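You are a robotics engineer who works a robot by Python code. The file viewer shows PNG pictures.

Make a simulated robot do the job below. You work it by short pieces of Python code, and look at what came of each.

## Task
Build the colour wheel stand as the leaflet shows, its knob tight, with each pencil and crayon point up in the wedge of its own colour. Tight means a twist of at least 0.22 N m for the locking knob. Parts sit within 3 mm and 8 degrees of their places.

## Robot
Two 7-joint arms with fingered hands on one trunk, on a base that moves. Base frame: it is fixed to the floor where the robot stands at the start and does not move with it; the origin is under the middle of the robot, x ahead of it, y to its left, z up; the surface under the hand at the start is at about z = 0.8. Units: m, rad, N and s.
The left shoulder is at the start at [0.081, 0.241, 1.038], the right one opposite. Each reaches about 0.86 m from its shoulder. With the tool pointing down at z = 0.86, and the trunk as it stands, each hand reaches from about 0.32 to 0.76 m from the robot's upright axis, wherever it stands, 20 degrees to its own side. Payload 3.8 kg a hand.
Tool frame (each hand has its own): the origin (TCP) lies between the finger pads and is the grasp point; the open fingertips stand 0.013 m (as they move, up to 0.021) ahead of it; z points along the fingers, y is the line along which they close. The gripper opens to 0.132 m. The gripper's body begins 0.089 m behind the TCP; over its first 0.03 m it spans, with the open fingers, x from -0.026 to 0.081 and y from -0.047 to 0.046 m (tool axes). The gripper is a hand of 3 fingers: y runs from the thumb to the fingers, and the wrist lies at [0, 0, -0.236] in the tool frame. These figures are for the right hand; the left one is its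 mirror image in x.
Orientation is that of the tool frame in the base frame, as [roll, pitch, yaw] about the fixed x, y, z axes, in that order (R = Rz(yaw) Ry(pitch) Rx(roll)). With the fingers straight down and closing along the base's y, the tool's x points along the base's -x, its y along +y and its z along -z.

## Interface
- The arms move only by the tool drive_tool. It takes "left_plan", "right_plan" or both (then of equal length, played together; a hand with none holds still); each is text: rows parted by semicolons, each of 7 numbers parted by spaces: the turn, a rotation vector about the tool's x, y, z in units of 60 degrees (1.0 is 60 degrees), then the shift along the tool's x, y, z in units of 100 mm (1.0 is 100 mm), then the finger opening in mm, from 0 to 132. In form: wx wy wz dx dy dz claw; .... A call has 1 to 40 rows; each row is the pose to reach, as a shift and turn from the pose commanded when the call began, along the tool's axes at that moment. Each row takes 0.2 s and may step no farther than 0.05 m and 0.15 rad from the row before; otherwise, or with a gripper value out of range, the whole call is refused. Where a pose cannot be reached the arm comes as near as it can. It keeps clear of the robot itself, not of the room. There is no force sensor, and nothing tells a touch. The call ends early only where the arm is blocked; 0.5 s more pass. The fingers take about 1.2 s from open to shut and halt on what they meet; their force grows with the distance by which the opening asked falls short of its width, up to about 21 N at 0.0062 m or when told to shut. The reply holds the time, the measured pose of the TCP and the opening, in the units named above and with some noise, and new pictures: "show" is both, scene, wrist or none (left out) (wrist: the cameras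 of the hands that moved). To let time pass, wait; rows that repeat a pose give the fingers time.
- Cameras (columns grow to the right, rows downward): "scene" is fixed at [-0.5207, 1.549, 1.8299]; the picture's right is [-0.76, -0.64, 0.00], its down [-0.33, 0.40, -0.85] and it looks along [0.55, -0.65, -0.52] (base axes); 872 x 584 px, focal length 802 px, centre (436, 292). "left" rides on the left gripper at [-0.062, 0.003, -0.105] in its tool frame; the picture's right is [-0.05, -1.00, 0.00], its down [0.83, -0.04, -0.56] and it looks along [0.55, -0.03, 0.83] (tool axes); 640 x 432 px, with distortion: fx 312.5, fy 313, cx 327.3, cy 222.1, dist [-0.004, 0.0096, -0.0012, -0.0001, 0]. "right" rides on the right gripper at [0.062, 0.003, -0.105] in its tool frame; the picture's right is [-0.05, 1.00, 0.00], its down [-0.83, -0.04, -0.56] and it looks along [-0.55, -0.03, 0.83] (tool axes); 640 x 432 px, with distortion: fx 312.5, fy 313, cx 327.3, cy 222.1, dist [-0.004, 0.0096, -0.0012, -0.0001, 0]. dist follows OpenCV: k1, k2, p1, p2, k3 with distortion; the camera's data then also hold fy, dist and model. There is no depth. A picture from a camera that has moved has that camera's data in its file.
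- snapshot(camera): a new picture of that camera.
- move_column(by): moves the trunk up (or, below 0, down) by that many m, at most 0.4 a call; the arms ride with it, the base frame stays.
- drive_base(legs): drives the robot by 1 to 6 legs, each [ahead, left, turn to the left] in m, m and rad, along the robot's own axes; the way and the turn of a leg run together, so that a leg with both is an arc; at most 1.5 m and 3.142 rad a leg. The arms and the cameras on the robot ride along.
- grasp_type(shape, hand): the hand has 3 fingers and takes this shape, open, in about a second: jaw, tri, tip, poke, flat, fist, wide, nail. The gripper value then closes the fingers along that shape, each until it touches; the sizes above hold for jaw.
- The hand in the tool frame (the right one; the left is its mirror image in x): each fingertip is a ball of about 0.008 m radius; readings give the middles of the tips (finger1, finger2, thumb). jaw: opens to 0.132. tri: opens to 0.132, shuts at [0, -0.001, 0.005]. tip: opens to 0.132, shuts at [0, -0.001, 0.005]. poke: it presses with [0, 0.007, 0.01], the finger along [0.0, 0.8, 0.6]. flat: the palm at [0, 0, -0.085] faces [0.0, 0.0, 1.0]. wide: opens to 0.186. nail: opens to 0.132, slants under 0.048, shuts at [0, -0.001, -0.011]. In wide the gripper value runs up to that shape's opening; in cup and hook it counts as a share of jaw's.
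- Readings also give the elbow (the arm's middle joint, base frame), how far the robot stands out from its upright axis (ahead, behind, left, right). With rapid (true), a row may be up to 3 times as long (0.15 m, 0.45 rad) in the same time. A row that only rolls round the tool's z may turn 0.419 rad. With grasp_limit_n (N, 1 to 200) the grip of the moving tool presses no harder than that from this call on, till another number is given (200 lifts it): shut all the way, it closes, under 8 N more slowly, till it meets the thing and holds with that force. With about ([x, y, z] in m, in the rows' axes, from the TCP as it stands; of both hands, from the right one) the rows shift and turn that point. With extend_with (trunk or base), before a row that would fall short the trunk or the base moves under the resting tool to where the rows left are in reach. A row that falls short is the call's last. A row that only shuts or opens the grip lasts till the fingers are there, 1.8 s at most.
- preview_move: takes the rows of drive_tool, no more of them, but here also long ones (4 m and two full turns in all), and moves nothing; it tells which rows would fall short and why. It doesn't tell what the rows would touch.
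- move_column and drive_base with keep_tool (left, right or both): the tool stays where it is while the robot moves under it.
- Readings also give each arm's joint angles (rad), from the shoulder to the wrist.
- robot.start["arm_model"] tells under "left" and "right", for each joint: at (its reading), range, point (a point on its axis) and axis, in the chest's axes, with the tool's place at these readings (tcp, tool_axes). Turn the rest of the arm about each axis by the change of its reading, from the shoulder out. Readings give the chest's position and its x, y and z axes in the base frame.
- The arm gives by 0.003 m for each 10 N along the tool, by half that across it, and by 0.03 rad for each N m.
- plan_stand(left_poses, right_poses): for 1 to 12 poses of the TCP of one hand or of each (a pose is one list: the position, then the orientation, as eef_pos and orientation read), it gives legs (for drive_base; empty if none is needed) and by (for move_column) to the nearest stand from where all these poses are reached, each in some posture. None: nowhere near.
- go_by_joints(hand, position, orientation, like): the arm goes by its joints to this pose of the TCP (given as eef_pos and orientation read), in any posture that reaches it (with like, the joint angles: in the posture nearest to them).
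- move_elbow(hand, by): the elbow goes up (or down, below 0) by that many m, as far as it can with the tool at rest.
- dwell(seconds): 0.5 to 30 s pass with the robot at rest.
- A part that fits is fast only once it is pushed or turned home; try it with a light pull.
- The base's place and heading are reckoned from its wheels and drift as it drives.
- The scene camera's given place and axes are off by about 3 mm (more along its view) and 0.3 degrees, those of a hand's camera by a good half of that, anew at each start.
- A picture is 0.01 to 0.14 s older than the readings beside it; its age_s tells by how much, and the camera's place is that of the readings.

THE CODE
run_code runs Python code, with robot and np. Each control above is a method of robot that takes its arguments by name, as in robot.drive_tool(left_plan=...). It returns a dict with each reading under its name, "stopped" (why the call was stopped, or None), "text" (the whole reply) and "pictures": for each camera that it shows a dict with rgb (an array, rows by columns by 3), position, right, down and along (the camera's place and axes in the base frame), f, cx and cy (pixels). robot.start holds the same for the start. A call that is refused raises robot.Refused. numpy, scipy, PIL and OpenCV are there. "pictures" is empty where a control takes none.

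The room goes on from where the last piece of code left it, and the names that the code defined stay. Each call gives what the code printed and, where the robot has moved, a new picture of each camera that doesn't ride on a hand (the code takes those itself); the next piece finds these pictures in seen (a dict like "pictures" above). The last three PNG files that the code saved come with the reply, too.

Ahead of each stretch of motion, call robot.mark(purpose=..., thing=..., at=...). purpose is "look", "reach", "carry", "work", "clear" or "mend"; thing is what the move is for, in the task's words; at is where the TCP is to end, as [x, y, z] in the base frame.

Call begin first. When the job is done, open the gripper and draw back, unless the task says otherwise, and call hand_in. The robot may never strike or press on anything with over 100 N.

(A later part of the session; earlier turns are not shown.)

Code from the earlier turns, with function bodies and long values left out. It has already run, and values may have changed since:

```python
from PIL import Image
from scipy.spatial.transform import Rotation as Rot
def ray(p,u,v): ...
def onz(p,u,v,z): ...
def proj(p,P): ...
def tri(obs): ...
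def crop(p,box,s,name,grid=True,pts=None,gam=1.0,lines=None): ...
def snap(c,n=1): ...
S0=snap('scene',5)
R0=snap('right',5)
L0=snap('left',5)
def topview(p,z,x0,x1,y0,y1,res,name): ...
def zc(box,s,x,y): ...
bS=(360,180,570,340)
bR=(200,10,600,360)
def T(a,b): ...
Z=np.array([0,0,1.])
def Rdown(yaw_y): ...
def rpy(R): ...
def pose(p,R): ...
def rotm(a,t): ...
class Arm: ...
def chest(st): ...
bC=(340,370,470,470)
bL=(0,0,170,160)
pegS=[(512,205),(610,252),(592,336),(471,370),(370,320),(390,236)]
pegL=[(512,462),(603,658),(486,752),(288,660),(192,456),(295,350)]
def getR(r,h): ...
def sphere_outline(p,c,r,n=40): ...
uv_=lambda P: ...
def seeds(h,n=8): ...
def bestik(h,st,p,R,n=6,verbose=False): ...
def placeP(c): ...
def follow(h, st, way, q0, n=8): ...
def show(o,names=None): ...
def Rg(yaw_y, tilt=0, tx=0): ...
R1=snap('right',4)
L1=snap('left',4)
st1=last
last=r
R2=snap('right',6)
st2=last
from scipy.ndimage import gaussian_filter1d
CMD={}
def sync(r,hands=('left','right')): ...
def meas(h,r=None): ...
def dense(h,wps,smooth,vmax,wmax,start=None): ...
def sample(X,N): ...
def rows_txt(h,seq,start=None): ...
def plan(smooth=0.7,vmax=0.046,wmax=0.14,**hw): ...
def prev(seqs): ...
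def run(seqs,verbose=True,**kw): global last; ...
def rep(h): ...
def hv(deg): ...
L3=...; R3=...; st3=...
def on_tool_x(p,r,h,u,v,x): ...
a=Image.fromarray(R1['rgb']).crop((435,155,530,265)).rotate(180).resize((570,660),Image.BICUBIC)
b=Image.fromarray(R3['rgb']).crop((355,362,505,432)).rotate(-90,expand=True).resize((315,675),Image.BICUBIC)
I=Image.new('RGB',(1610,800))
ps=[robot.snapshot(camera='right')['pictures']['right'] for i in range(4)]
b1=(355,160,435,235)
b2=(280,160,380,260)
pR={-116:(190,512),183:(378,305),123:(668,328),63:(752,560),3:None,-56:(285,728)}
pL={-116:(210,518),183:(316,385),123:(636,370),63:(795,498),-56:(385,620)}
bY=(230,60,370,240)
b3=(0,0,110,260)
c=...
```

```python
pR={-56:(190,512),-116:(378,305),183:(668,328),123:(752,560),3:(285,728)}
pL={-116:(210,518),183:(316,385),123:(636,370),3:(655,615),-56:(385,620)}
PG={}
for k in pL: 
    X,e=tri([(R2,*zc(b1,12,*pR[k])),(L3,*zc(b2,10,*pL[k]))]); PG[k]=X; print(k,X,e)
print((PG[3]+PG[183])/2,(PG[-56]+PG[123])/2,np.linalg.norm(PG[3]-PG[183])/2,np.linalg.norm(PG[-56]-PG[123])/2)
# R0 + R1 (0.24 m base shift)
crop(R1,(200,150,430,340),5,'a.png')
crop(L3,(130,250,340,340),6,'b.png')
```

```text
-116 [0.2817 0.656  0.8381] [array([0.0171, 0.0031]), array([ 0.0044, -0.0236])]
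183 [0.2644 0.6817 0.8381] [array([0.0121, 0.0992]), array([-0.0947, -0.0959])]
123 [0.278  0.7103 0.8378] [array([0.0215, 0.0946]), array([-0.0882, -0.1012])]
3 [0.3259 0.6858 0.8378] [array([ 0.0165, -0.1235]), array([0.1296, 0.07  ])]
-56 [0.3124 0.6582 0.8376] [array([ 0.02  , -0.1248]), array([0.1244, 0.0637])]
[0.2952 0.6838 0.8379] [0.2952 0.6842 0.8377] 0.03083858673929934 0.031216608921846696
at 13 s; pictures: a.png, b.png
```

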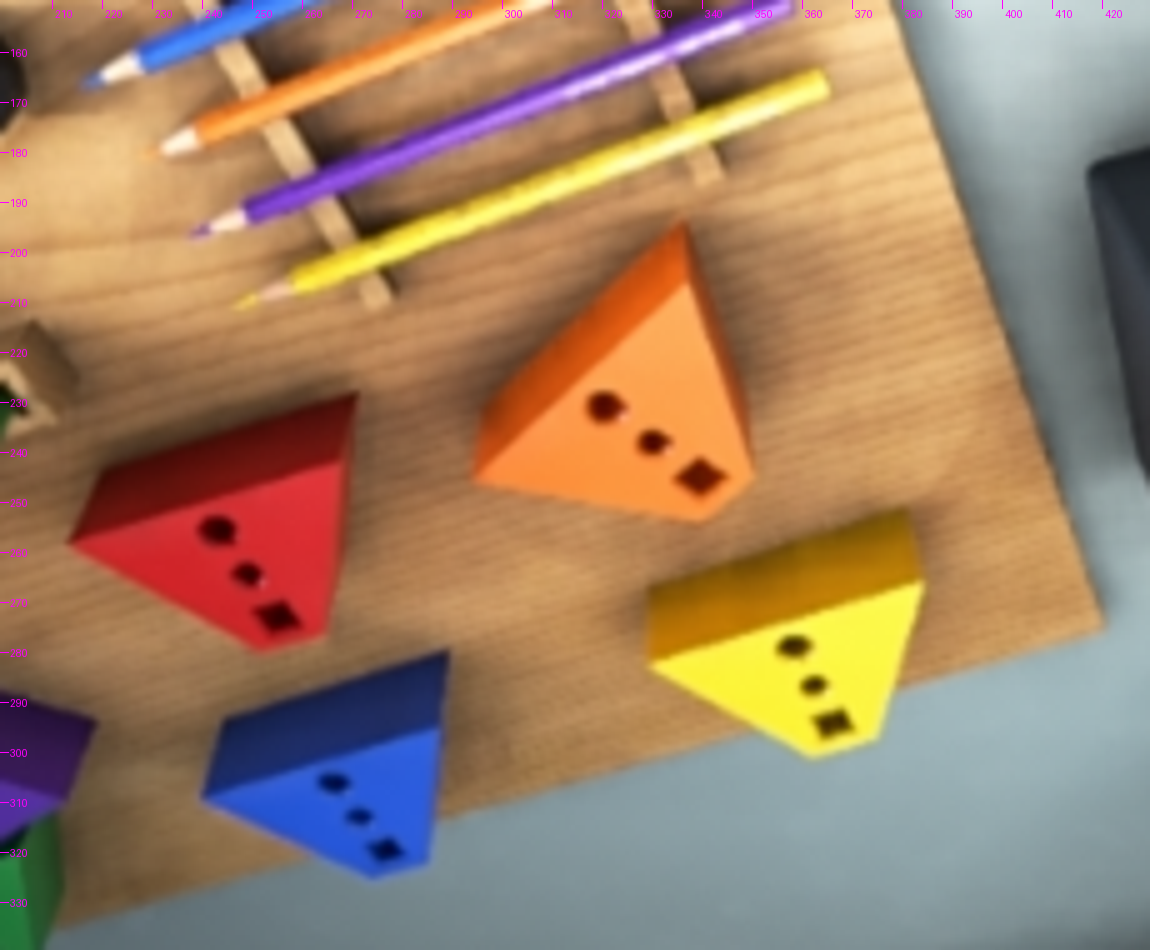

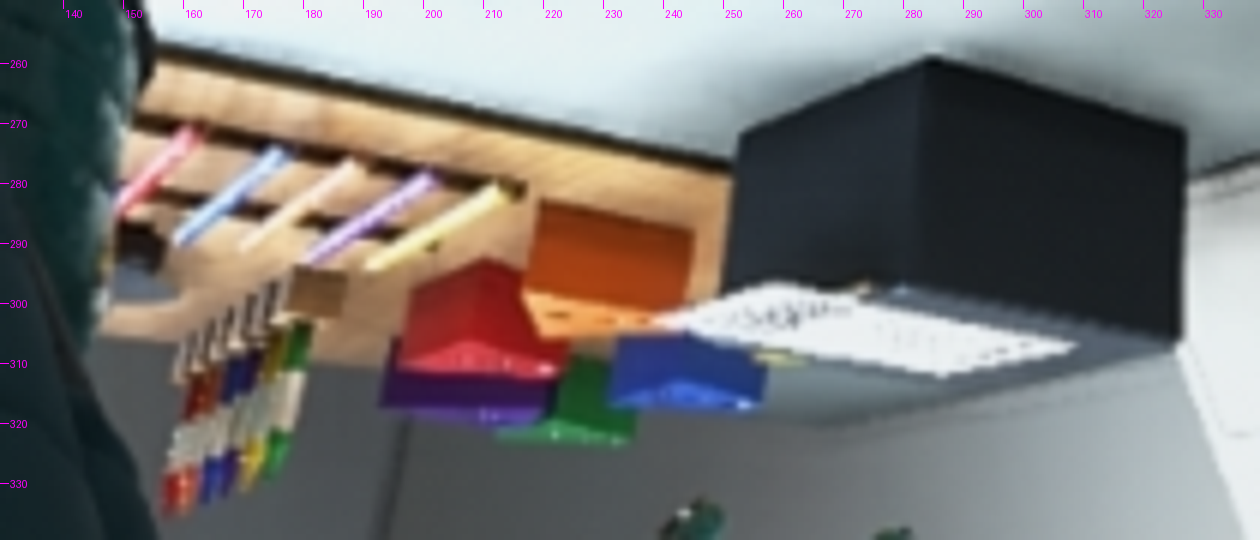

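```python
from scipy.optimize import least_squares
OBS=[]
def add(pic,box,s,d):
    for n,q in d.items(): OBS.append((pic,n,*zc(box,s,*q)))
add('S0',bS,6,{'r_sq':(573,394),'r_mid':(612,401),'r_out':(650,408),'r_cL':(636,463),'r_cR':(712,370),'r_cLb':(636,527),'b_sq':(358,334),'b_out':(436,346),'b_cL':(425,392),'b_cR':(493,306),'b_cLb':(425,464),'g_sq':(484,184),'g_out':(558,195),'p_sq':(604,214),
 'y_sq':(220,503),'y_mid':(258,509),'y_out':(299,517),'o_sq':(465,543),'o_mid':(509,542),'o_out':(551,539),'o_cL':(587,595),'o_cLb':(587,665),'o_cR':(570,487),'cap':(1015,405),'knob':(964,496),'cg':(810,272),'cy':(838,233),'cp':(863,198),'cb':(887,156),'co':(911,120),'cr':(936,95),
 'pg':(935,777),'pr':(864,767),'pb':(796,747),'po':(738,741),'pp':(677,728),'py':(617,718),'bd1':(972,849)})
add('R0',bR,3,{'r_sq':(643,761),'r_mid':(636,736),'r_out':(629,707),'r_cL':(719,662),'r_cR':(533,717),'r_cLb':(700,624),'b_sq':(656,908),'b_out':(640,867),'b_cL':(717,831),'b_cR':(556,876),'b_cLb':(700,786),'g_sq':(388,978),'g_out':(364,941),'p_sq':(361,906),
 'cap':(350,505),'knob':(535,434),'cg':(523,724),'cy':(427,753),'cp':(339,782),'cb':(254,808),'co':(173,832),'cr':(94,858),'pg':(1075,89),'pr':(1078,172),'pb':(1066,256),'po':(1073,312),'pp':(1073,374),'o_cR':(797,675),'o_cRb':(775,637)})
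add('R1',(200,150,430,340),5,{'r_sq':(277,618),'r_mid':(247,574),'r_out':(217,530),'r_cL':(341,462),'r_cLb':(358,393),'r_cR':(68,543),'b_sq':(385,850),'b_out':(334,783),'b_cL':(441,728),'b_cLb':(449,650),'b_cR':(201,797),
 'y_sq':(832,722),'y_mid':(813,685),'y_out':(793,646),'y_cL':(924,581),'y_cLb':(906,508),'y_cR':(649,662),'o_sq':(701,478),'o_mid':(653,442),'o_out':(604,407),'o_cL':(688,285),'o_cLb':(684,220),'o_cR':(473,481),'py':(826,82),'bd2':(1106,629)})
add('R1',(0,0,640,432),2,{'pg':(652,126),'pr':(675,177),'pb':(686,228),'po':(704,262),'pp':(716,301),'bd1':(673,59),'g_sq':(397,684),'p_sq':(363,639)})
add('R3',bY,6,{'y_sq':(220,607),'y_mid':(391,595),'y_out':(562,585),'y_cL':(686,985),'y_cR':(644,112),'y_nL':(127,715)})
add('R3',(380,0,640,230),4,{'o_mid':(351,524),'o_out':(467,464),'o_cR':(439,128),'o_cRb':(338,185)})
add('R3',(0,0,640,432),2,{'bd2':(505,531)})
add('R2',b3,4,{'y_cL':(120,868),'y_cLb':(198,816),'y_nL':(42,976),'pr':(122,26),'pb':(124,148),'po':(152,248),'pp':(166,345),'py':(184,431)})
add('L3',(130,250,340,340),6,{'o_cLb':(540,203),'o_cL':(524,290),'r_cLb':(488,257)})
add('R2',b1,12,{f'pg{k}':v for k,v in pR.items()}|{'post':(553,750)})
add('L3',b2,10,{f'pg{k}':v for k,v in pL.items()}|{'post':(492,862),'pg63':(795,498)})
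ks=[-56,-116,183,123,63,3]
add('S0',bC,8,{f'pg{k}':v for k,v in zip(ks,pegS)}|{'post':(484,151)})
add('L0',bL,7,{f'pg{k}':v for k,v in zip(ks,pegL)}|{'post':(212,608)})
add('L1',(215,40,305,130),12,{'pg3':(456,208),'pg-56':(748,378),'pg-116':(774,706),'pg183':(533,866),'pg123':(256,716),'pg63':(200,386),'post':(413,635)})
add('L1',(0,0,640,432),2,{'tc':(358,427),'bd1':(1170,169),'pg':(1232,124),'pr':(1239,73)})
add('R2',(0,0,640,432),2,{'tc':(1191,276)})
OBS+= [('S0','tc',437,523),('L0','bd1',405,82),('R0','bd1',574,5)]
PIC={'S0':(S0,'s',0),'R0':(R0,'r',0),'L0':(L0,'l',0),'R1':(R1,'r',1),'L1':(L1,'l',1),'R2':(R2,'r',2),'R3':(R3,'r',2),'L3':(L3,'l',2)}
def camfix(p,e,od=None):
    M=np.stack([p['right'],p['down'],p['along']],1); u_,_,vt=np.linalg.svd(M); M=u_@vt
    pos=p['position']+M@e[:3]; M=M@Rot.from_rotvec(e[3:6]).as_matrix()
    if od is not None:
        Rz=rotm(Z,od[2]); pos=Rz@(pos-[0,0.27,0])+[od[0],od[1]+0.27,0]; M=Rz@M
    q=dict(p); q.update(position=pos,right=M[:,0],down=M[:,1],along=M[:,2]); return q
names=sorted({o[1] for o in OBS}); X0=np.array([tri([(PIC[o[0]][0],o[2],o[3]) for o in OBS if o[1]==n])[0] for n in names])
def unpack(x):
    E={'s':x[0:6],'r':x[6:12],'l':x[12:18]}; OD={0:x[18:21],1:x[21:24],2:np.zeros(3)}; N=x[24:24+6*len(PIC)].reshape(-1,6)
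    return {k:camfix(p,E[c]+N[i],OD[s]) for i,(k,(p,c,s)) in enumerate(PIC.items())},x[24+6*len(PIC):].reshape(-1,3)
sig=np.r_[[.003,.003,.006],[.005]*3,([.0017]*3+[.003]*3)*2,[.02,.02,.02]*2,([.0005]*3+[.001]*3)*len(PIC)]
def res(x):
    cams,X=unpack(x); out=[]
    for k in PIC:
        oo=[o for o in OBS if o[0]==k]; out.append(((proj(cams[k],X[[names.index(o[1]) for o in oo]])-np.array([o[2:] for o in oo]))/0.4).ravel())
    return np.r_[np.concatenate(out),x[:len(sig)]/sig]
s=least_squares(res,np.r_[np.zeros(len(sig)),X0.ravel()],loss='soft_l1',x_scale=0.003)
CAMS,X=unpack(s.x); PT=dict(zip(names,X)); xBA=s.x
print('rms',np.sqrt(np.mean(s.fun**2))); print(s.x[:24].reshape(-1,3))
for n in names: print(n,PT[n],max(np.abs(proj(CAMS[o[0]],PT[n])[0]-o[2:]).max() for o in OBS if o[1]==n).round(1))
```

```text
rms 0.5846567697154884
[[-0.0007  0.0034  0.0028]
 [-0.0048 -0.0009  0.0026]
 [-0.001   0.0009  0.0001]
 [-0.0018 -0.0045 -0.003 ]
 [-0.0003  0.001   0.0001]
 [-0.0021  0.0031  0.0057]
 [ 0.0006 -0.0021  0.0126]
 [ 0.0004 -0.0016  0.0101]]
b_cL [0.6727 0.1707 0.8453] 0.7
b_cLb [0.6723 0.1708 0.8112] 0.2
b_cR [0.7027 0.0892 0.8456] 0.2
b_out [0.698  0.1337 0.845 ] 0.1
b_sq [0.732  0.1463 0.8445] 0.1
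bd1 [0.3184 0.2582 0.8084] 0.7
bd2 [0.6729 0.3905 0.8083] 0.1
cap [ 0.4882 -0.0093  0.8303] 0.3
cb [ 0.595  -0.0544  0.9002] 0.1
cg [0.5526 0.0585 0.9004] 0.1
co [ 0.6086 -0.0916  0.8999] 0.3
cp [ 0.5819 -0.0172  0.8992] 0.5
cr [ 0.625  -0.1305  0.8978] 1.1
cy [0.5668 0.02   0.8999] 0.2
g_out [ 0.7536 -0.0165  0.8452] 0.0
g_sq [ 0.788  -0.0041  0.8446] 0.1
knob [0.46   0.0679 0.8285] 0.2
o_cL [0.5123 0.2539 0.8447] 0.3
o_cLb [0.5118 0.2537 0.8113] 0.3
o_cR [0.5741 0.1916 0.8446] 0.3
o_cRb [0.5746 0.1926 0.8123] 0.2
o_mid [0.563  0.2427 0.8444] 0.2
o_out [0.5504 0.2299 0.8448] 0.4
o_sq [0.5754 0.2561 0.8452] 0.0
p_sq [ 0.7259 -0.0168  0.8438] 0.2
pb [0.4009 0.2629 0.8216] 0.4
pg [0.347  0.2457 0.8221] 0.4
pg-116 [0.2848 0.6548 0.8381] 0.3
pg-56 [0.3155 0.6571 0.838 ] 0.8
pg123 [0.2808 0.7089 0.838 ] 0.6
pg183 [0.2673 0.6808 0.8382] 0.3
pg3 [0.3292 0.6849 0.8382] 1.1
pg63 [0.3119 0.7108 0.8378] 0.5
po [0.4214 0.2732 0.8214] 0.4
post [0.2981 0.6832 0.8788] 0.7
pp [0.4455 0.2814 0.8219] 0.5
pr [0.373  0.2572 0.8212] 0.6
py [0.4673 0.2906 0.8217] 0.1
r_cL [0.5673 0.1551 0.8429] 0.4
r_cLb [0.567  0.1552 0.8106] 0.4
r_cR [0.5934 0.0715 0.8448] 0.4
r_mid [0.6076 0.1215 0.8444] 0.2
r_out [0.5898 0.1162 0.8449] 0.6
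r_sq [0.625  0.1271 0.8438] 0.3
tc [0.0794 0.8326 0.7975] 1.0
y_cL [0.6161 0.3209 0.8459] 0.4
y_cLb [0.6156 0.3205 0.8119] 0.0
y_cR [0.6473 0.2381 0.8443] 0.5
y_mid [0.6587 0.2896 0.8446] 0.2
y_nL [0.6822 0.3098 0.8463] 0.1
y_out [0.6419 0.2833 0.8445] 0.2
y_sq [0.6756 0.2961 0.8443] 0.3
at 13 s; pictures: none, as the robot has not moved
```

```python
from scipy.ndimage import map_coordinates
ECAM={'right':xBA[6:12].copy(),'left':xBA[12:18].copy(),'scene':xBA[0:6].copy()}
LOG=[]
def shot(c,n=3,tag=None):
    p=snap(c,n); p['cam']=c; p['st']={k:v for k,v in last.items() if k not in('pictures','text')}; p['tag']=tag; LOG.append(p); return p
def cal(p): return camfix(p,ECAM[p['cam']])
for p,c,s_ in [(R2,'right',st2),(R3,'right',st3),(L3,'left',st3)]: p['cam']=c;p['st']=s_
WD=dict(ri=0.020,ro=0.078,wi=0.0108,wo=0.0444,H=0.034,h0=0.031,h1=0.049,h2=0.067,a0=0.0054,a1=0.0044,a2=0.0054)
def seg(a,b,n,m=0.08):
    a,b=np.array(a,float),np.array(b,float); t=np.linspace(m,1-m,n)[:,None]; return a+(b-a)*t,np.tile((b-a)/np.linalg.norm(b-a),(n,1))
def circ(c,r,n,a0=0,a1=360):
    t=np.radians(np.linspace(a0,a1,n,endpoint=(a1-a0)<360)); return np.array(c)+r*np.stack([np.cos(t),np.sin(t),0*t],1),np.stack([-np.sin(t),np.cos(t),0*t],1)
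def cat(L): return np.vstack([l[0] for l in L]),np.vstack([l[1] for l in L])
def wedge_edges(o,W=WD,holes=True,bottom=True):
    c=np.array([[W['ri'],-W['wi']],[W['ro'],-W['wo']],[W['ro'],W['wo']],[W['ri'],W['wi']]]); H=W['H']; L=[]; vis=[]
    for i in range(4):
        a,b=c[i],c[(i+1)%4]; n=np.array([b[1]-a[1],a[0]-b[0]]); n/=np.linalg.norm(n); d=o[:2]-(a+b)/2
        vis.append(n@d/np.linalg.norm(np.r_[d,o[2]-H/2]))
    ns=[20,26,20,8]
    for i in range(4):
        a,b=c[i],c[(i+1)%4]
        if not(0<vis[i]<0.12): L.append(seg([*a,H],[*b,H],ns[i]))
        if vis[i]>0.12 and bottom: L.append(seg([*a,0],[*b,0],ns[i]))
        if (vis[i]>0.12)!=(vis[i-1]>0.12) and not(0<vis[i]<0.12 or 0<vis[i-1]<0.12): L.append(seg([*a,0],[*a,H],8,0.15))
    if holes:
        s=W['a0'];h=W['h0']; q=[[h-s,-s,H],[h+s,-s,H],[h+s,s,H],[h-s,s,H]]
        for i in range(4): L.append(seg(q[i],q[(i+1)%4],3,0.25))
        L+= [circ([W['h1'],0,H],W['a1'],12),circ([W['h2'],0,H],W['a2'],12)]
    return cat(L)
def finger_caps(st,h):
    P,R=meas(h,st); T=np.array(st[h+'_fingertips']); caps=[]
    for i,t in enumerate(T):
        sg=np.sign(t[1]) if i<2 else -1; y=abs(t[1])
        if i==2: dip=np.interp(y,[0.009,0.045,0.075],[0.018,0.045,0.0704]); pip=np.interp(y,[0.009,0.045,0.075],[0.040,0.054,0.057])
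        else: dip=np.interp(y,[0.008,0.042,0.074],[0.024,0.0556,0.074]); pip=np.interp(y,[0.008,0.042,0.074],[0.040,0.057,0.061]); sg=1
        pts=[t,[t[0],sg*dip,-0.016],[t[0],sg*pip,-0.049],[t[0],sg*0.034,-0.092]]
        pts=[P+R@np.array(q) for q in pts]
        caps+=[(pts[0],pts[1],0.009),(pts[1],pts[2],0.0125),(pts[2],pts[3],0.0135)]
    caps.append((P+R@[0,0.02,-0.11],P+R@[0,-0.02,-0.11],0.03))
    return caps
def occluded(o,X,caps,marg=0.002):
    D=X-o; L=np.linalg.norm(D,axis=1); D=D/L[:,None]; m=np.zeros(len(X),bool)
    for a,b,r in caps:
        for s in np.linspace(0,1,7):
            c=a+(b-a)*s-o; t=D@c; d=np.linalg.norm(c-D*t[:,None],axis=1)
            m|=(d<r+marg)&(t>0.01)&(t<L+r)
    return m
def find_edges(p,X,Tn,w,thr=6):
    uv=proj(p,X); t=proj(p,X+Tn*1e-4)-uv; t/=np.linalg.norm(t,axis=1)[:,None]+1e-12; n=np.stack([-t[:,1],t[:,0]],1)
    s=np.arange(-w-1,w+1.01,0.25); im=p['rgb'].astype(float); prof=0
    for k in (-1,0,1):
        Q=uv[:,None]+n[:,None]*s[None,:,None]+t[:,None]*k*0.7
        prof=prof+np.stack([map_coordinates(im[...,c],[Q[...,1],Q[...,0]],order=1,mode='nearest') for c in range(3)],-1)/3
    g=np.linalg.norm(gaussian_filter1d(prof,2.4,axis=1,order=1),axis=-1)*4
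    ge=g*np.exp(-0.5*(s/(w*0.9))**2); pk=np.zeros_like(g,bool); pk[:,1:-1]=(g[:,1:-1]>=g[:,:-2])&(g[:,1:-1]>g[:,2:]); ge=ge*pk*(np.abs(s)<=w)
    i=np.clip(ge.argmax(1),1,len(s)-2); j=np.arange(len(X)); a,b,c=g[j,i-1],g[j,i],g[j,i+1]
    off=s[i]+0.25*0.5*(a-c)/np.minimum(a-2*b+c,-1e-9); H_,W_=im.shape[:2]
    ok=(ge.max(1)>0)&(b>thr)&(uv[:,0]>3)&(uv[:,0]<W_-4)&(uv[:,1]>3)&(uv[:,1]<H_-4)
    return uv+n*off[:,None],n,ok
def fit(views,model,x0,sig,ws=(6,4,2.5,2),thr=6,mask=None,px=0.4):
    # model(x,k,x_ref)->points,tangents in world for view k
    x0=np.array(x0,float); x=x0.copy(); sig=np.array(sig,float)
    for w in ws:
        xr=x.copy(); M=[]
        for k,p in enumerate(views):
            X,Tn=model(x,k,xr); q,n,ok=find_edges(p,X,Tn,w,thr)
            if 'st' in p:
                ok&=~occluded(p['position'],X,finger_caps(p['st'],'right')+finger_caps(p['st'],'left'))
            if mask: ok&=mask(k,X,x)
            M.append((q,n,ok))
        def res(z):
            xx=x0+z*sig
            return np.r_[np.concatenate([(((proj(p,model(xx,k,xr)[0])-M[k][0])*M[k][1]).sum(1)/px)[M[k][2]] for k,p in enumerate(views)]),z]
        s=least_squares(res,(x-x0)/sig,loss='cauchy',f_scale=max(1.0,w/2.5),diff_step=None); x=x0+s.x*sig
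    r=s.fun[:-len(x)]*px
    return x,dict(n=len(r),rms=round(float(np.sqrt(np.mean(r**2))),2),med=round(float(np.median(np.abs(r))),2),M=M)
def TR(x): return np.array(x[:3]),rotm(Z,x[3])@Rot.from_rotvec([x[4],x[5],0]).as_matrix()
WC=np.array([0.049,0,0.034])   # pose x gives the top of the pencil hole
def wmodel(views,W=lambda x:WD,**kw):
    def m(x,k,xr):
        t,R=TR(xr); o=R.T@(views[k]['position']-t)+WC; X,Tn=wedge_edges(o,W(x),**kw); t,R=TR(x); return (X-WC)@R.T+t,Tn@R.T
    return m
def overlay(p,X,name,pad=25,s=None,ok=None,gam=1.0):
    uv=proj(p,X); H_,W_=p['rgb'].shape[:2]
    box=(int(max(0,uv[:,0].min()-pad)),int(max(0,uv[:,1].min()-pad)),int(min(W_,uv[:,0].max()+pad)),int(min(H_,uv[:,1].max()+pad)))
    s=s or min(1000/(box[2]-box[0]),800/(box[3]-box[1]))
    crop(p,box,s,name,pts=uv if ok is None else uv[ok],gam=gam)
V_=[cal(R3),cal(R2)]
keys=['ri','ro','wi','wo','H','h0','h2','a0','a1','a2']
Wf=lambda x:{**WD,**dict(zip(keys,x[6:]))}
m=wmodel(V_,Wf)
x,inf=fit(V_,m,[0.6587,0.2896,0.8445,np.radians(200.6),0,0]+[WD[k] for k in keys],[.005,.005,.0003,.05,1e-5,1e-5]+[.001]*len(keys))
print(x[:3],np.degrees(x[3]),dict(zip(keys,x[6:].round(5))),inf['n'],inf['rms'],inf['med']); xY=x
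overlay(V_[0],m(x,0,x)[0],'a.png',ok=inf['M'][0][2])
P,R=meas('right'); tips=np.array(last['right_fingertips'])
crop(R3,(180,120,520,280),4,'b.png',lines=[sphere_outline(cal(R3),P+R@t,r_) for t,r_ in zip(tips,[.008,.008,.0088])])
```

```text
[0.6586 0.2896 0.8438] 200.503584273531 {'ri': np.float64(0.01982), 'ro': np.float64(0.07781), 'wi': np.float64(0.01082), 'wo': np.float64(0.04435), 'H': np.float64(0.03602), 'h0': np.float64(0.03124), 'h2': np.float64(0.0668), 'a0': np.float64(0.00525), 'a1': np.float64(0.0044), 'a2': np.float64(0.00513)} 190 0.56 0.13
at 13 s; pictures: a.png, b.png
```

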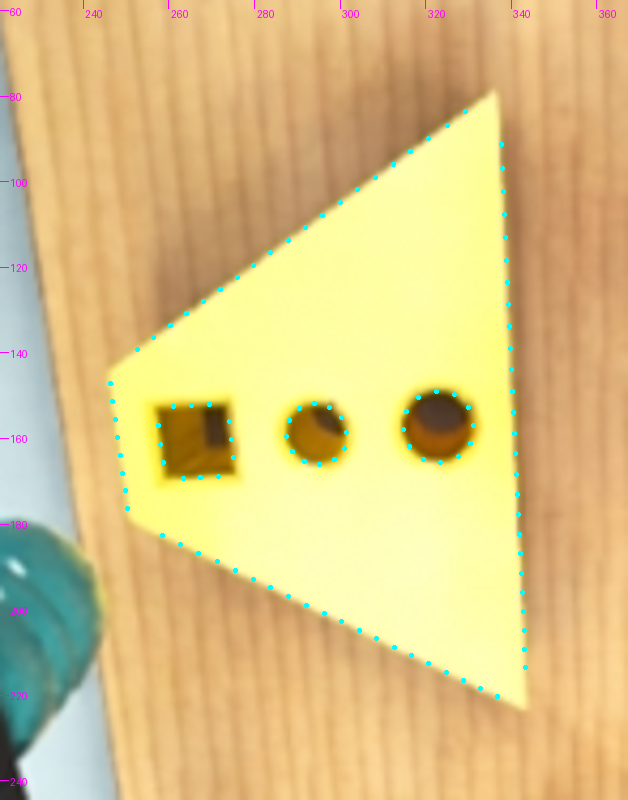

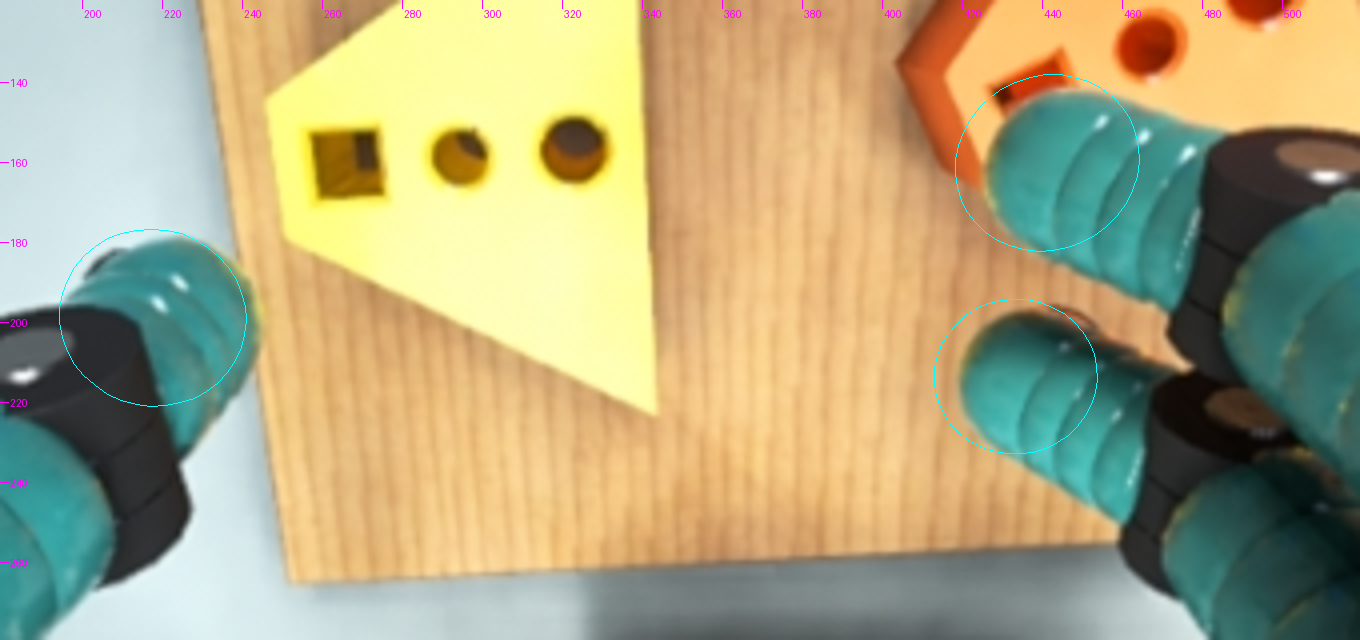

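```python
def tipsW(st,h): P,R=meas(h,st); return P+np.array(st[h+'_fingertips'])@R.T
TIPOBS=[(R3,'r',tipsW(st3,'right'),np.array([[446.5,161.4],[437,214],[223.3,198.3]])),(L0,'l',tipsW(robot.start,'left'),proj(L0,tipsW(robot.start,'left'))+[[0.5,2.3],[2.3,1.5],[1.8,-1.5]])]
def res2(x):
    E={'r':x[6:12],'l':x[12:18]}
    return np.r_[res(x),np.concatenate([((proj(camfix(p,E[c]),X)-uv)/1.3).ravel() for p,c,X,uv in TIPOBS])]
s=least_squares(res2,xBA,loss='soft_l1',x_scale=0.003); xBA=s.x
CAMS,X=unpack(s.x); PT=dict(zip(names,X)); print(s.x[:24].reshape(-1,3),s.fun[-12:])
for n in ['post','pg3','pg183','y_mid','y_cLb','o_mid','r_mid','bd1']: print(n,PT[n])
ECAM.update(right=xBA[6:12].copy(),left=xBA[12:18].copy(),scene=xBA[0:6].copy())
WD.update(ri=0.02,ro=0.0778,wi=0.0108,wo=0.0443,H=0.035,a0=0.0053,a1=0.0044,a2=0.0052)
V_=[cal(R3)]; m=wmodel(V_)
xY,inf=fit(V_,m,[*PT['y_mid'],np.radians(200.5),0,0],[.005,.005,.002,.05,1e-5,1e-5]); print(xY[:3],np.degrees(xY[3]),inf['rms'],inf['med'])
def wedge_grasp(x,tilt,off,depth=0.010,tx=0):
    t,Rw=TR(x); yaw=np.degrees(x[3]); R=Rg(yaw,tilt,tx)
    # thumb ball to sit at lateral off (wedge y), depth under the top, once shut
    ball=t+Rw@np.array([WD['ri']-0.049-0.0088,off,-depth])
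    return ball-R@np.array([0,-0.0386,0.005]),R
pG,RG=wedge_grasp(xY,-20,-0.007); print(pG,RG[:,0],TR(xY)[1][:,1])
def corr(h,p,R):
    # command that makes up for the standing offset between command and reading
    pm,Rm=meas(h); return p-(pm-CMD[h][0]),(Rm@CMD[h][1].T).T@R
pc_,Rc_=corr('right',pG,RG)
sq=plan(right=[(pc_+[0,0,0.035],Rc_,72,0.03),(pc_,Rc_,72,0.015)],smooth=0.5)
# also preview the carry
slot=lambda a:np.array([PT['post'][0],PT['post'][1],0])+0.049*hv(a)
pP=slot(63.5)+[0,0,0.89]
sq2=plan(right=[(pc_,Rc_,72),(pc_+[0,0,0.11],Rc_),((pc_+pP)/2*[1,1,0]+[0,0,0.98],Rg(132,-20)),(pP+[0,0,0.05],Rg(63.5,-20)),(pP-[0,0,0.04],Rg(63.5,-20))]); prev(sq2);
```

```text
[[-0.001   0.0046  0.0009]
 [-0.0042 -0.0004  0.0019]
 [-0.003   0.0008  0.0001]
 [-0.0021 -0.0025 -0.0047]
 [-0.0015 -0.0007  0.0001]
 [-0.0053  0.0061  0.0073]
 [ 0.0024 -0.0026  0.0151]
 [ 0.0017 -0.0019  0.0118]] [-0.6753 -0.314   0.1201  0.0854 -0.6335  0.5943  0.1072 -0.7603 -1.0409 -0.137  -0.4611  0.1669]
post [0.2989 0.6828 0.8778]
pg3 [0.3299 0.6846 0.8373]
pg183 [0.2679 0.6804 0.8371]
y_mid [0.6603 0.2899 0.8443]
y_cLb [0.6168 0.3206 0.8118]
o_mid [0.5646 0.2427 0.8442]
r_mid [0.6096 0.1216 0.8444]
bd1 [0.3199 0.2573 0.8079]
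[0.6602 0.2901 0.8451] 200.57731704564782 0.24 0.11
[0.6564 0.298  0.8398] [ 0.3303 -0.8797  0.342 ] [ 0.3515 -0.9362 -0.    ]
rows 26 | every row is in reach
right fingertips at the last pose, as now bent (base frame): [[0.328, 0.77, 0.851], [0.348, 0.76, 0.842], [0.299, 0.687, 0.847]]
at 13 s; pictures: scene
```

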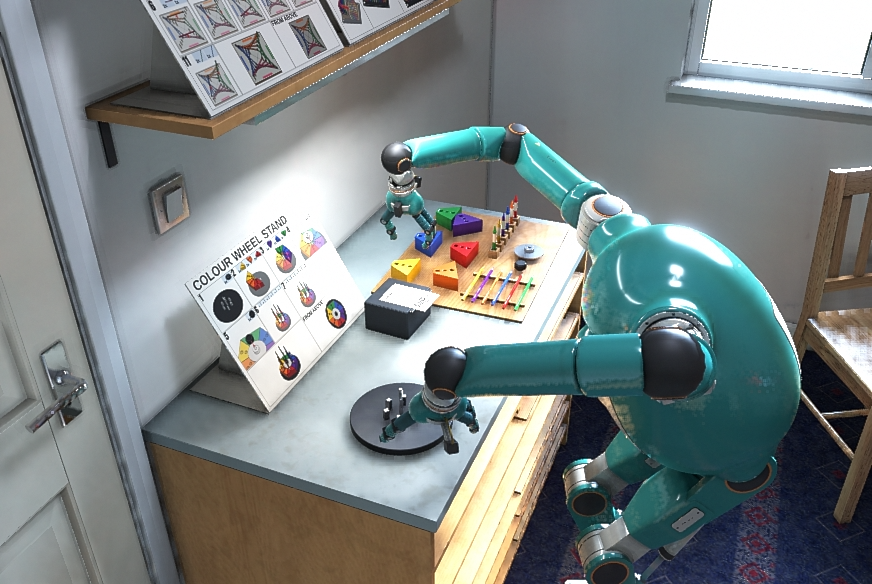

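```python
robot.mark(purpose='reach',thing='yellow wedge',at=list(pG))
run(sq)
p=shot('right',tag='y_pre'); V_=[cal(p)]; m=wmodel(V_)
x,inf=fit(V_,m,xY,[.005,.005,.003,.05,1e-5,1e-5]); print(x[:3],np.degrees(x[3]),inf['n'],inf['rms'],inf['med'])
t,Rw=TR(x); print('tips in wedge frame',(tipsW(last,'right')-t)@Rw+WC)
overlay(V_[0],m(x,0,x)[0],'a.png',ok=inf['M'][0][2],pad=60)
```

```text
right t=14.7 pos [0.6588 0.2971 0.84  ] err mm [2.6 1.2 2. ] rot deg [0.1  0.04 0.21] grip 0.0713 q [ 111.   83.  -86.   89.   88.  -96. -129.]
[0.6594 0.2895 0.8448] 200.60437761812096 110 0.38 0.13
tips in wedge frame [[ 0.091   0.0064  0.0282]
 [ 0.0902 -0.0166  0.02  ]
 [ 0.0017 -0.006   0.0265]]
at 15 s; pictures: scene, a.png
```

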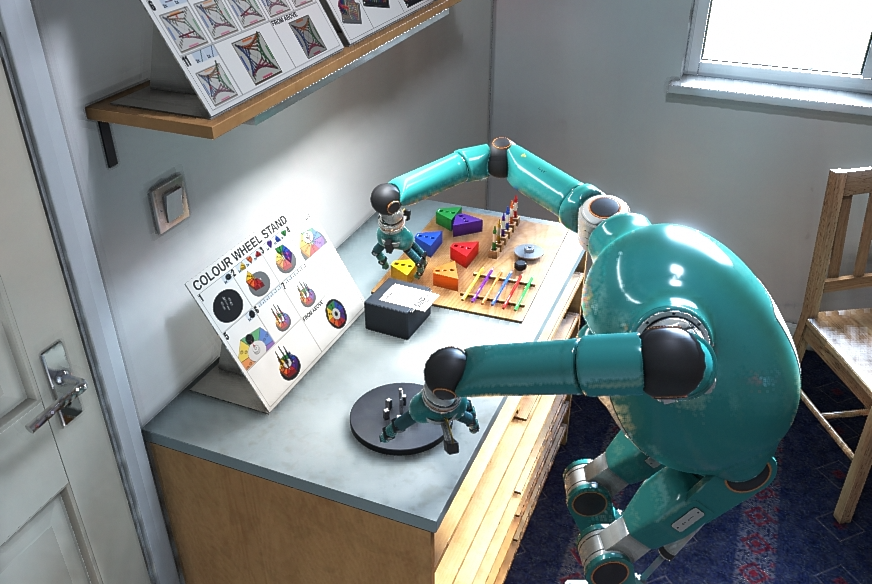

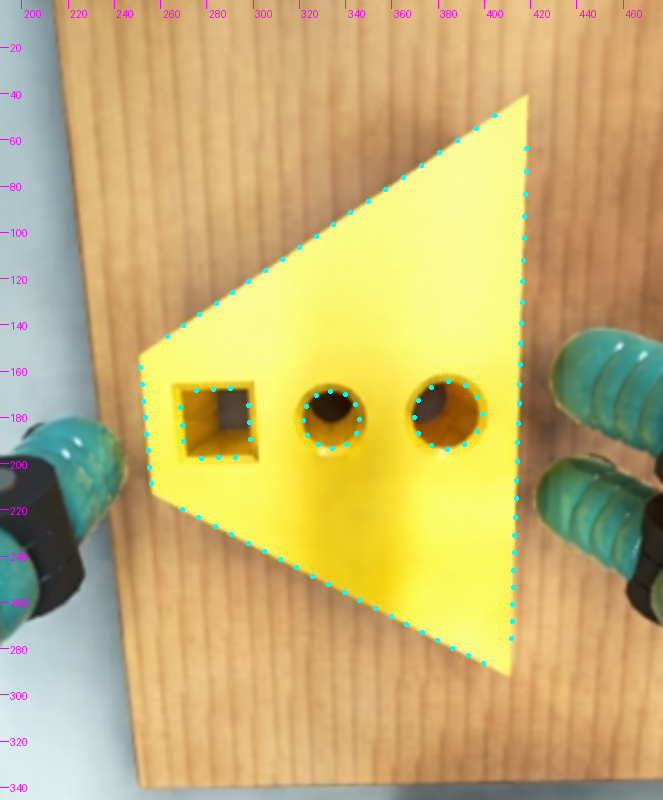

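```python
p0,R0_,_=CMD['right']; p1=p0+R0_@[0,0.002,0.0005]
run({'right':[(p1,R0_,64),(p1,R0_,0)]}); print(last['right_fingertips'])
p=shot('right',tag='y_held0'); V_=[cal(p)]; m=wmodel(V_)
x,inf=fit(V_,m,x,[.005,.005,.003,.05,.03,.03]); print(x[:3],np.degrees(x[3:]),inf['n'],inf['rms'],inf['med'])
t,Rw=TR(x); print('tips in wedge frame',(tipsW(last,'right')-t)@Rw+WC)
overlay(V_[0],m(x,0,x)[0],'a.png',ok=inf['M'][0][2],pad=100); xH=x
```

```text
right t=16.1 pos [0.6571 0.2957 0.8388] err mm [2.7 0.7 1.3] rot deg [0.1  0.04 0.21] grip 0.0526 q [ 111.   84.  -86.   90.   88.  -95. -128.]
[[0.0118, 0.0346, 0.0051], [-0.0121, 0.0337, 0.0042], [-0.0002, -0.0349, 0.005]]
[0.6583 0.2888 0.8464] [201.0628  -0.6111   0.8298] 99 0.43 0.14
tips in wedge frame [[ 0.0824  0.006   0.0261]
 [ 0.0815 -0.0167  0.0185]
 [ 0.0129 -0.0053  0.0212]]
at 16 s; pictures: scene, a.png
```

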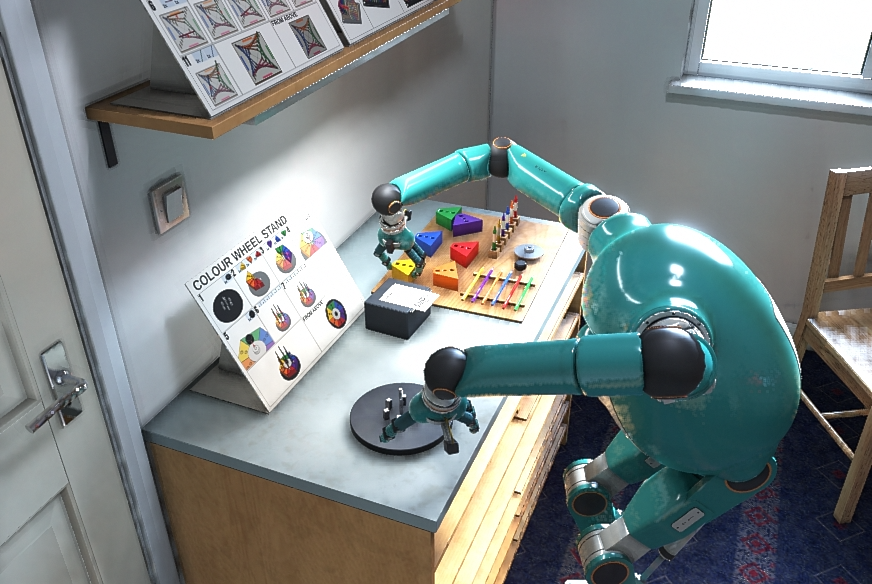

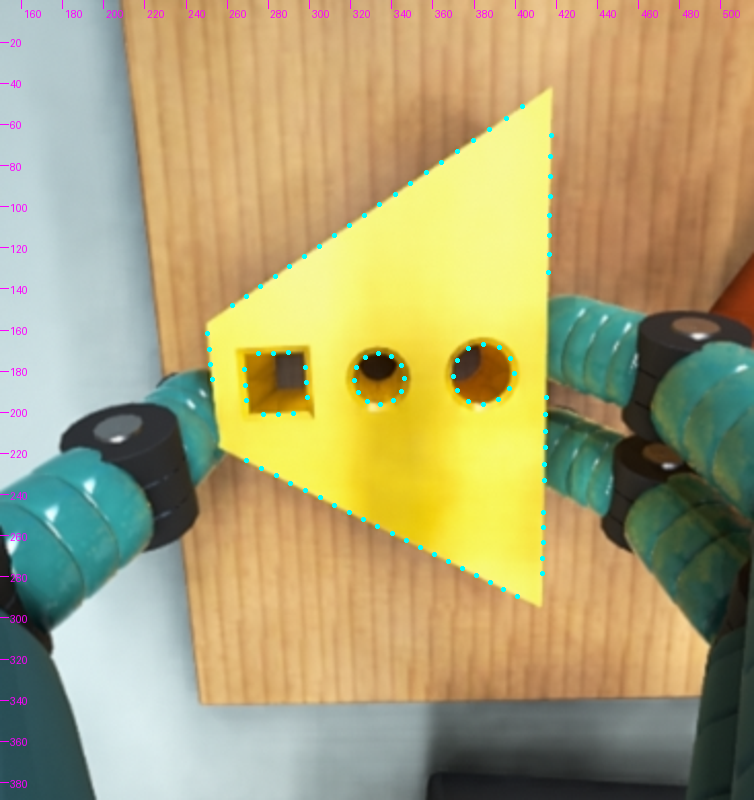

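```python
BASE=np.array([PT['post'][0],PT['post'][1],0.8170,np.radians(3.9)])  # x,y,disc top z,yaw
def inhand(x,st=None,h='right'):
    P,R=meas(h,st); t,Rw=TR(x); return R.T@(t-P),R.T@Rw
def tool_for(t,Rw,ih): R=Rw@ih[1].T; return t-R@ih[0],R
def slot_pose(k,dz=0,dr=0,B=None):
    B=BASE if B is None else B; a=B[3]+np.radians(60*k); Rw=rotm(Z,a); return B[:3]+Rw@np.array([0.049+dr,0,WD['H']+dz]),Rw
SL={'green':0,'yellow':1,'orange':2,'red':3,'purple':4,'blue':5}
xH[4:]=0; IH=inhand(xH)
pT,RT=tool_for(*slot_pose(1,0.050,0.002),IH)
p0,R0_,_=CMD['right']; pc_,Rc_=corr('right',pT,RT)
sq=plan(right=[(p0+[0,0,0.02],R0_,0,0.02),(p0+[-0.005,0,0.115],R0_,0),(np.array([0.46,0.50,0.985]),Rg(132,-20),0),(pc_+[0.005,0.0,0.05],Rc_,0),(pc_,Rc_,0,0.025)])
r=prev(sq)
if 'every row' in r['text']:
    robot.mark(purpose='carry',thing='yellow wedge',at=list(pT))
    run(sq); pr=shot('right',tag='y_h1'); pl=shot('left',tag='y_h1')
    Image.fromarray(pr['rgb']).resize((1280,864),Image.BICUBIC).save('a.png')
    Image.fromarray(pl['rgb']).resize((1280,864),Image.BICUBIC).rotate(180).save('b.png')
```

```text
rows 25 | every row is in reach
right fingertips at the last pose, as now bent (base frame): [[0.328, 0.76, 0.894], [0.348, 0.75, 0.885], [0.307, 0.693, 0.891]]
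right t=21.4 pos [0.3231 0.7238 0.8935] err mm [-1.1  0.2  0.4] rot deg [-0.08 -0.19  0.1 ] grip 0.0522 q [ 137.   28. -103.   59.  137.  -71.   28.]
at 21 s; pictures: scene, a.png, b.png
```

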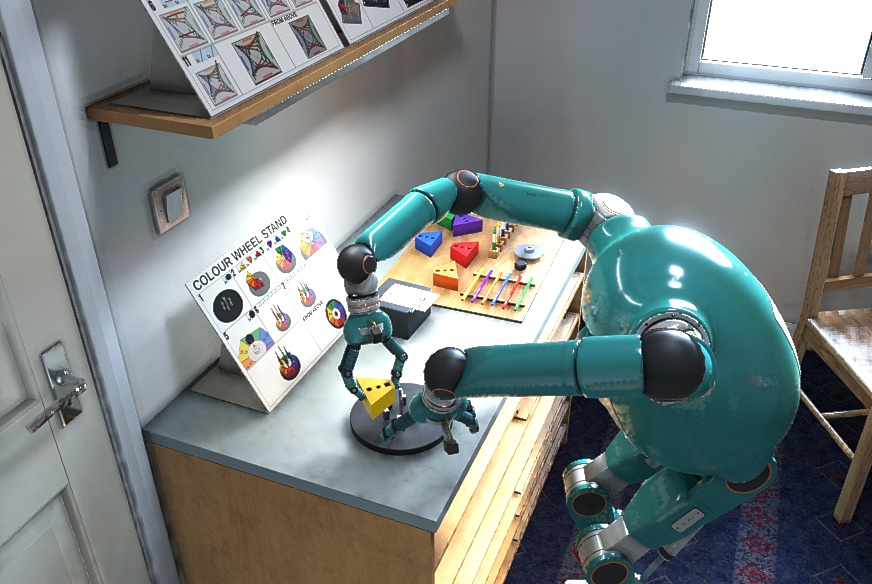

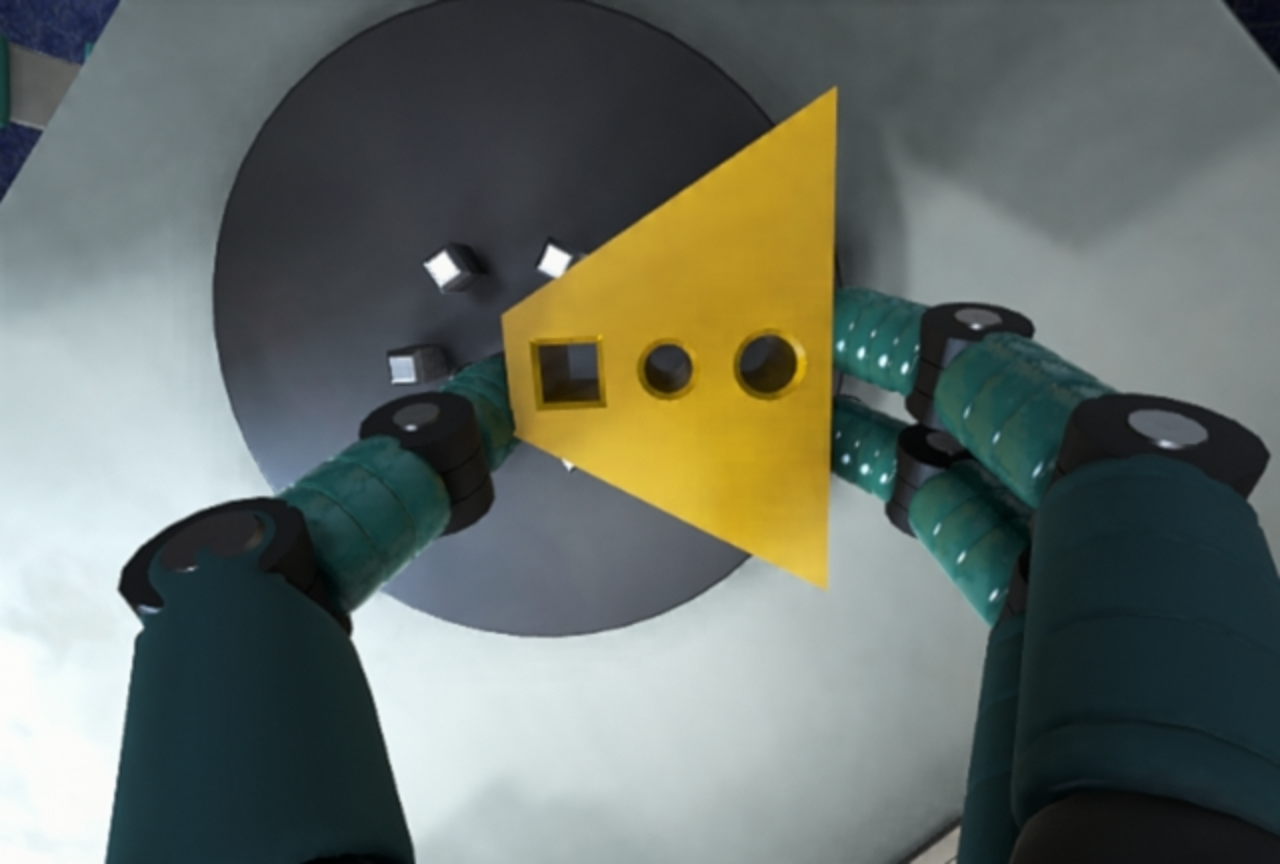

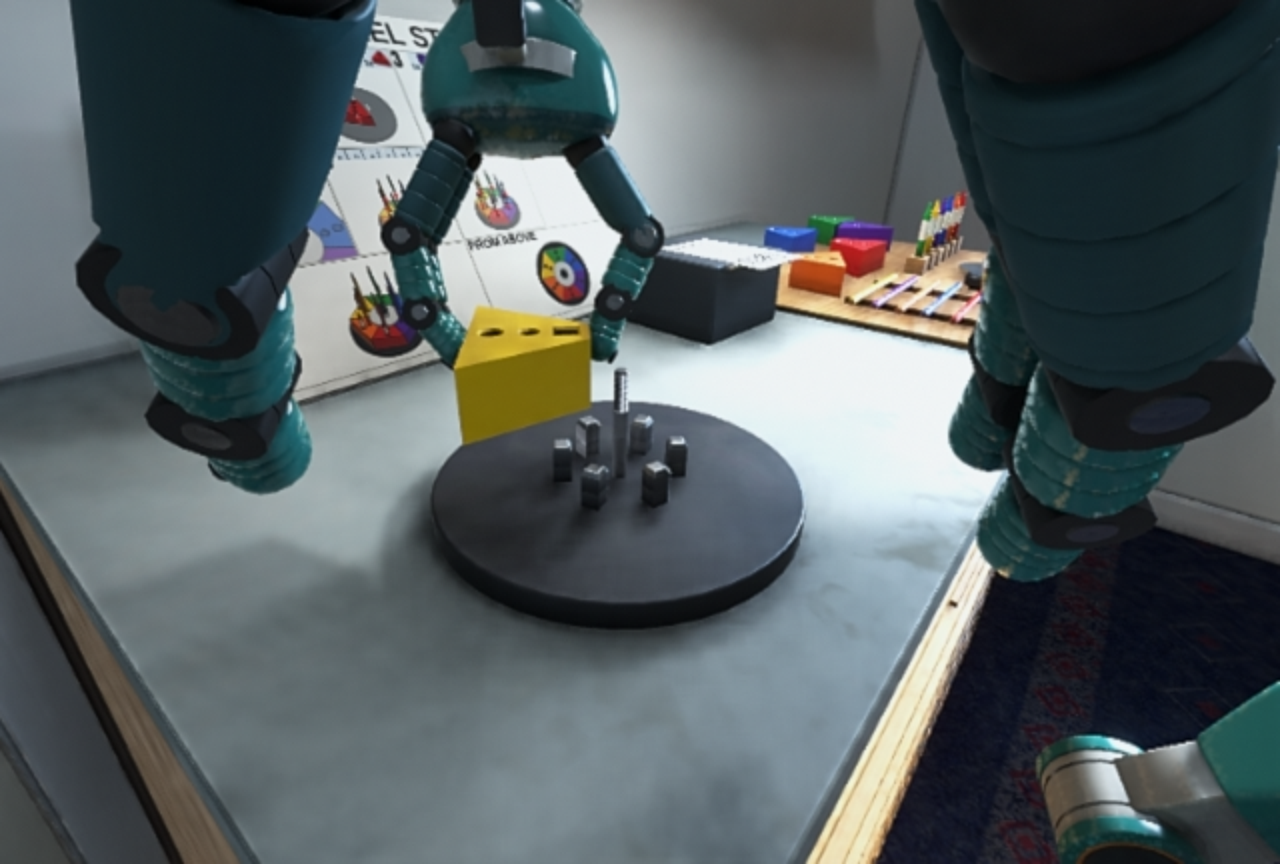

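```python
BD=dict(R=0.1,T=0.013,rp=0.031,a=0.0048,hp=0.0205,c=0.0015,pr=0.0037,ph=0.061,bev=0.0)
def cyl_sil(o,c,r,z0,z1,n):
    d=o[:2]-c[:2]; D=np.linalg.norm(d); a=np.arctan2(d[1],d[0]); b=np.arccos(min(1,r/D)); L=[]
    for s in (-1,1):
        q=c[:2]+r*np.array([np.cos(a+s*b),np.sin(a+s*b)]); L.append(seg([*q,z0],[*q,z1],n))
    return L,np.degrees(a),np.degrees(b)
def base_edges(o,B=BD,pegs=range(6),post=True):
    L=[]; D=np.linalg.norm(o[:2]); a=np.degrees(np.arctan2(o[1],o[0]))
    if D>B['R']*1.3:
        b=np.degrees(np.arccos(0.1/D)); L+=[circ([0,0,0],B['R'],70,a+b+5,a+360-b-5),circ([0,0,-B['T']],B['R'],30,a-b+8,a+b-8),circ([0,0,0],B['R'],20,a-b+8,a+b-8)]
    else: L.append(circ([0,0,0],B['R'],110))
    for k in pegs:
        Rk=rotm(Z,np.radians(60*k)); ok=Rk.T@o-[0.031,0,0]; s=B['a']; t=s-B['c']; M=[]
        cs=np.array([[1,-1],[1,1],[-1,1],[-1,-1]]); ns=np.array([[1,0],[0,1],[-1,0],[0,-1]])
        vis=(ns@ok[:2]-0.005)/np.linalg.norm(ok)
        for i in range(4):
            j=(i+1)%4
            M.append(seg([*(cs[i]*t),B['hp']],[*(cs[j]*t),B['hp']],2,0.3))
            if vis[i]>0.15: M.append(seg([*(cs[i]*s),0],[*(cs[j]*s),0],2,0.3))
            if (vis[i]>0)!=(vis[i-1]>0) and max(vis[i],vis[i-1])>0.15: M.append(seg([*(cs[i]*s),0],[*(cs[i]*s),B['hp']-B['c']],4,0.2))
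        X,Tn=cat(M); L.append(((X+[B['rp'],0,0])@Rk.T,Tn@Rk.T))
    if post:
        M,a,b=cyl_sil(o,np.zeros(3),B['pr'],0.040,B['ph'],6); L+=M; L.append(circ([0,0,B['ph']],B['pr'],4,a+140,a+220))
    return cat(L)
def camd(p,e,X,Tn):
    # move points as if the camera were off by e (about a point 0.2 m ahead of it)
    M=np.stack([p['right'],p['down'],p['along']],1); R=Rot.from_rotvec(M@e[3:6]).as_matrix(); c=p['position']
    return (X-c)@R.T+c+M@e[:3],Tn@R.T
def behind_wedge(o,X,t,Rw,marg=0.0015):
    ol=Rw.T@(o-t)+WC; Xl=(X-t)@Rw+WC; D=Xl-ol
    c=np.array([[WD['ri'],-WD['wi']],[WD['ro'],-WD['wo']],[WD['ro'],WD['wo']],[WD['ri'],WD['wi']]]); N=[];d=[]
    for i in range(4):
        a,b=c[i],c[(i+1)%4]; n=np.array([b[1]-a[1],a[0]-b[0],0]); n/=np.linalg.norm(n); N.append(n); d.append(n[:2]@a+marg)
    N+=[Z,-Z]; d+=[WD['H']+marg,marg]; t0=np.zeros(len(X)); t1=np.ones(len(X))
    for n,dd in zip(N,d):
        den=D@n; num=dd-n@ol; tt=num/np.where(np.abs(den)<1e-9,1e-9,den)
        t1=np.where(den>0,np.minimum(t1,tt),t1); t0=np.where(den<=0,np.maximum(t0,tt),t0)
    return t0<t1
WC=np.array([0.049,0,WD['H']])
def predicted(p,ih,h='right'):
    P,R=meas(h,p['st']); return P+R@ih[0],R@ih[1]
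views=[cal(pr),cal(pl),cal(R2)]; tW,RW=predicted(pr,IH)
bk=['R','T','a','hp','c','pr','ph']
def bm(x,k,xr):
    B={**BD,**dict(zip(bk,x[4:4+len(bk)]))}; Rb=rotm(Z,x[3]); o=rotm(Z,xr[3]).T@(views[k]['position']-xr[:3])
    X,Tn=base_edges(o,B); i=4+len(bk)+6*k; return camd(views[k],x[i:i+6],X@Rb.T+x[:3],Tn@Rb.T)
msk=lambda k,X,x: ~behind_wedge(views[k]['position'],X,tW,RW,0.003) if k<2 else np.ones(len(X),bool)
x,inf=fit(views,bm,list(BASE)+[BD[k] for k in bk]+[0]*18,[.005,.005,.004,.03]+[.003,.003,.0005,.002,.0005,.0005,.003]+([.001]*3+[.003]*3)*3,ws=(7,5,3,2,1.5),thr=2.5,mask=msk)
print(x[:3],np.degrees(x[3]),dict(zip(bk,x[4:].round(5))),x[11:].reshape(3,6),inf['n'],inf['rms'],inf['med']); xB=x
for k,nm in enumerate('abc'): overlay(views[k],bm(x,k,x)[0],nm+'.png',ok=inf['M'][k][2],pad=8,gam=0.7)
```

```text
[0.2996 0.6829 0.8178] 4.234753957923915 {'R': np.float64(0.09917), 'T': np.float64(0.01461), 'a': np.float64(0.00474), 'hp': np.float64(0.02072), 'c': np.float64(0.00109), 'pr': np.float64(0.00345), 'ph': np.float64(0.06195)} [[ 0.0004  0.0002 -0.0001  0.0006  0.0031 -0.0002]
 [-0.0006 -0.0023  0.0006 -0.0015  0.0007  0.0066]
 [ 0.0004  0.0003 -0.0005  0.0046 -0.0021  0.0003]] 567 0.42 0.16
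at 21 s; pictures: a.png, b.png, c.png
```

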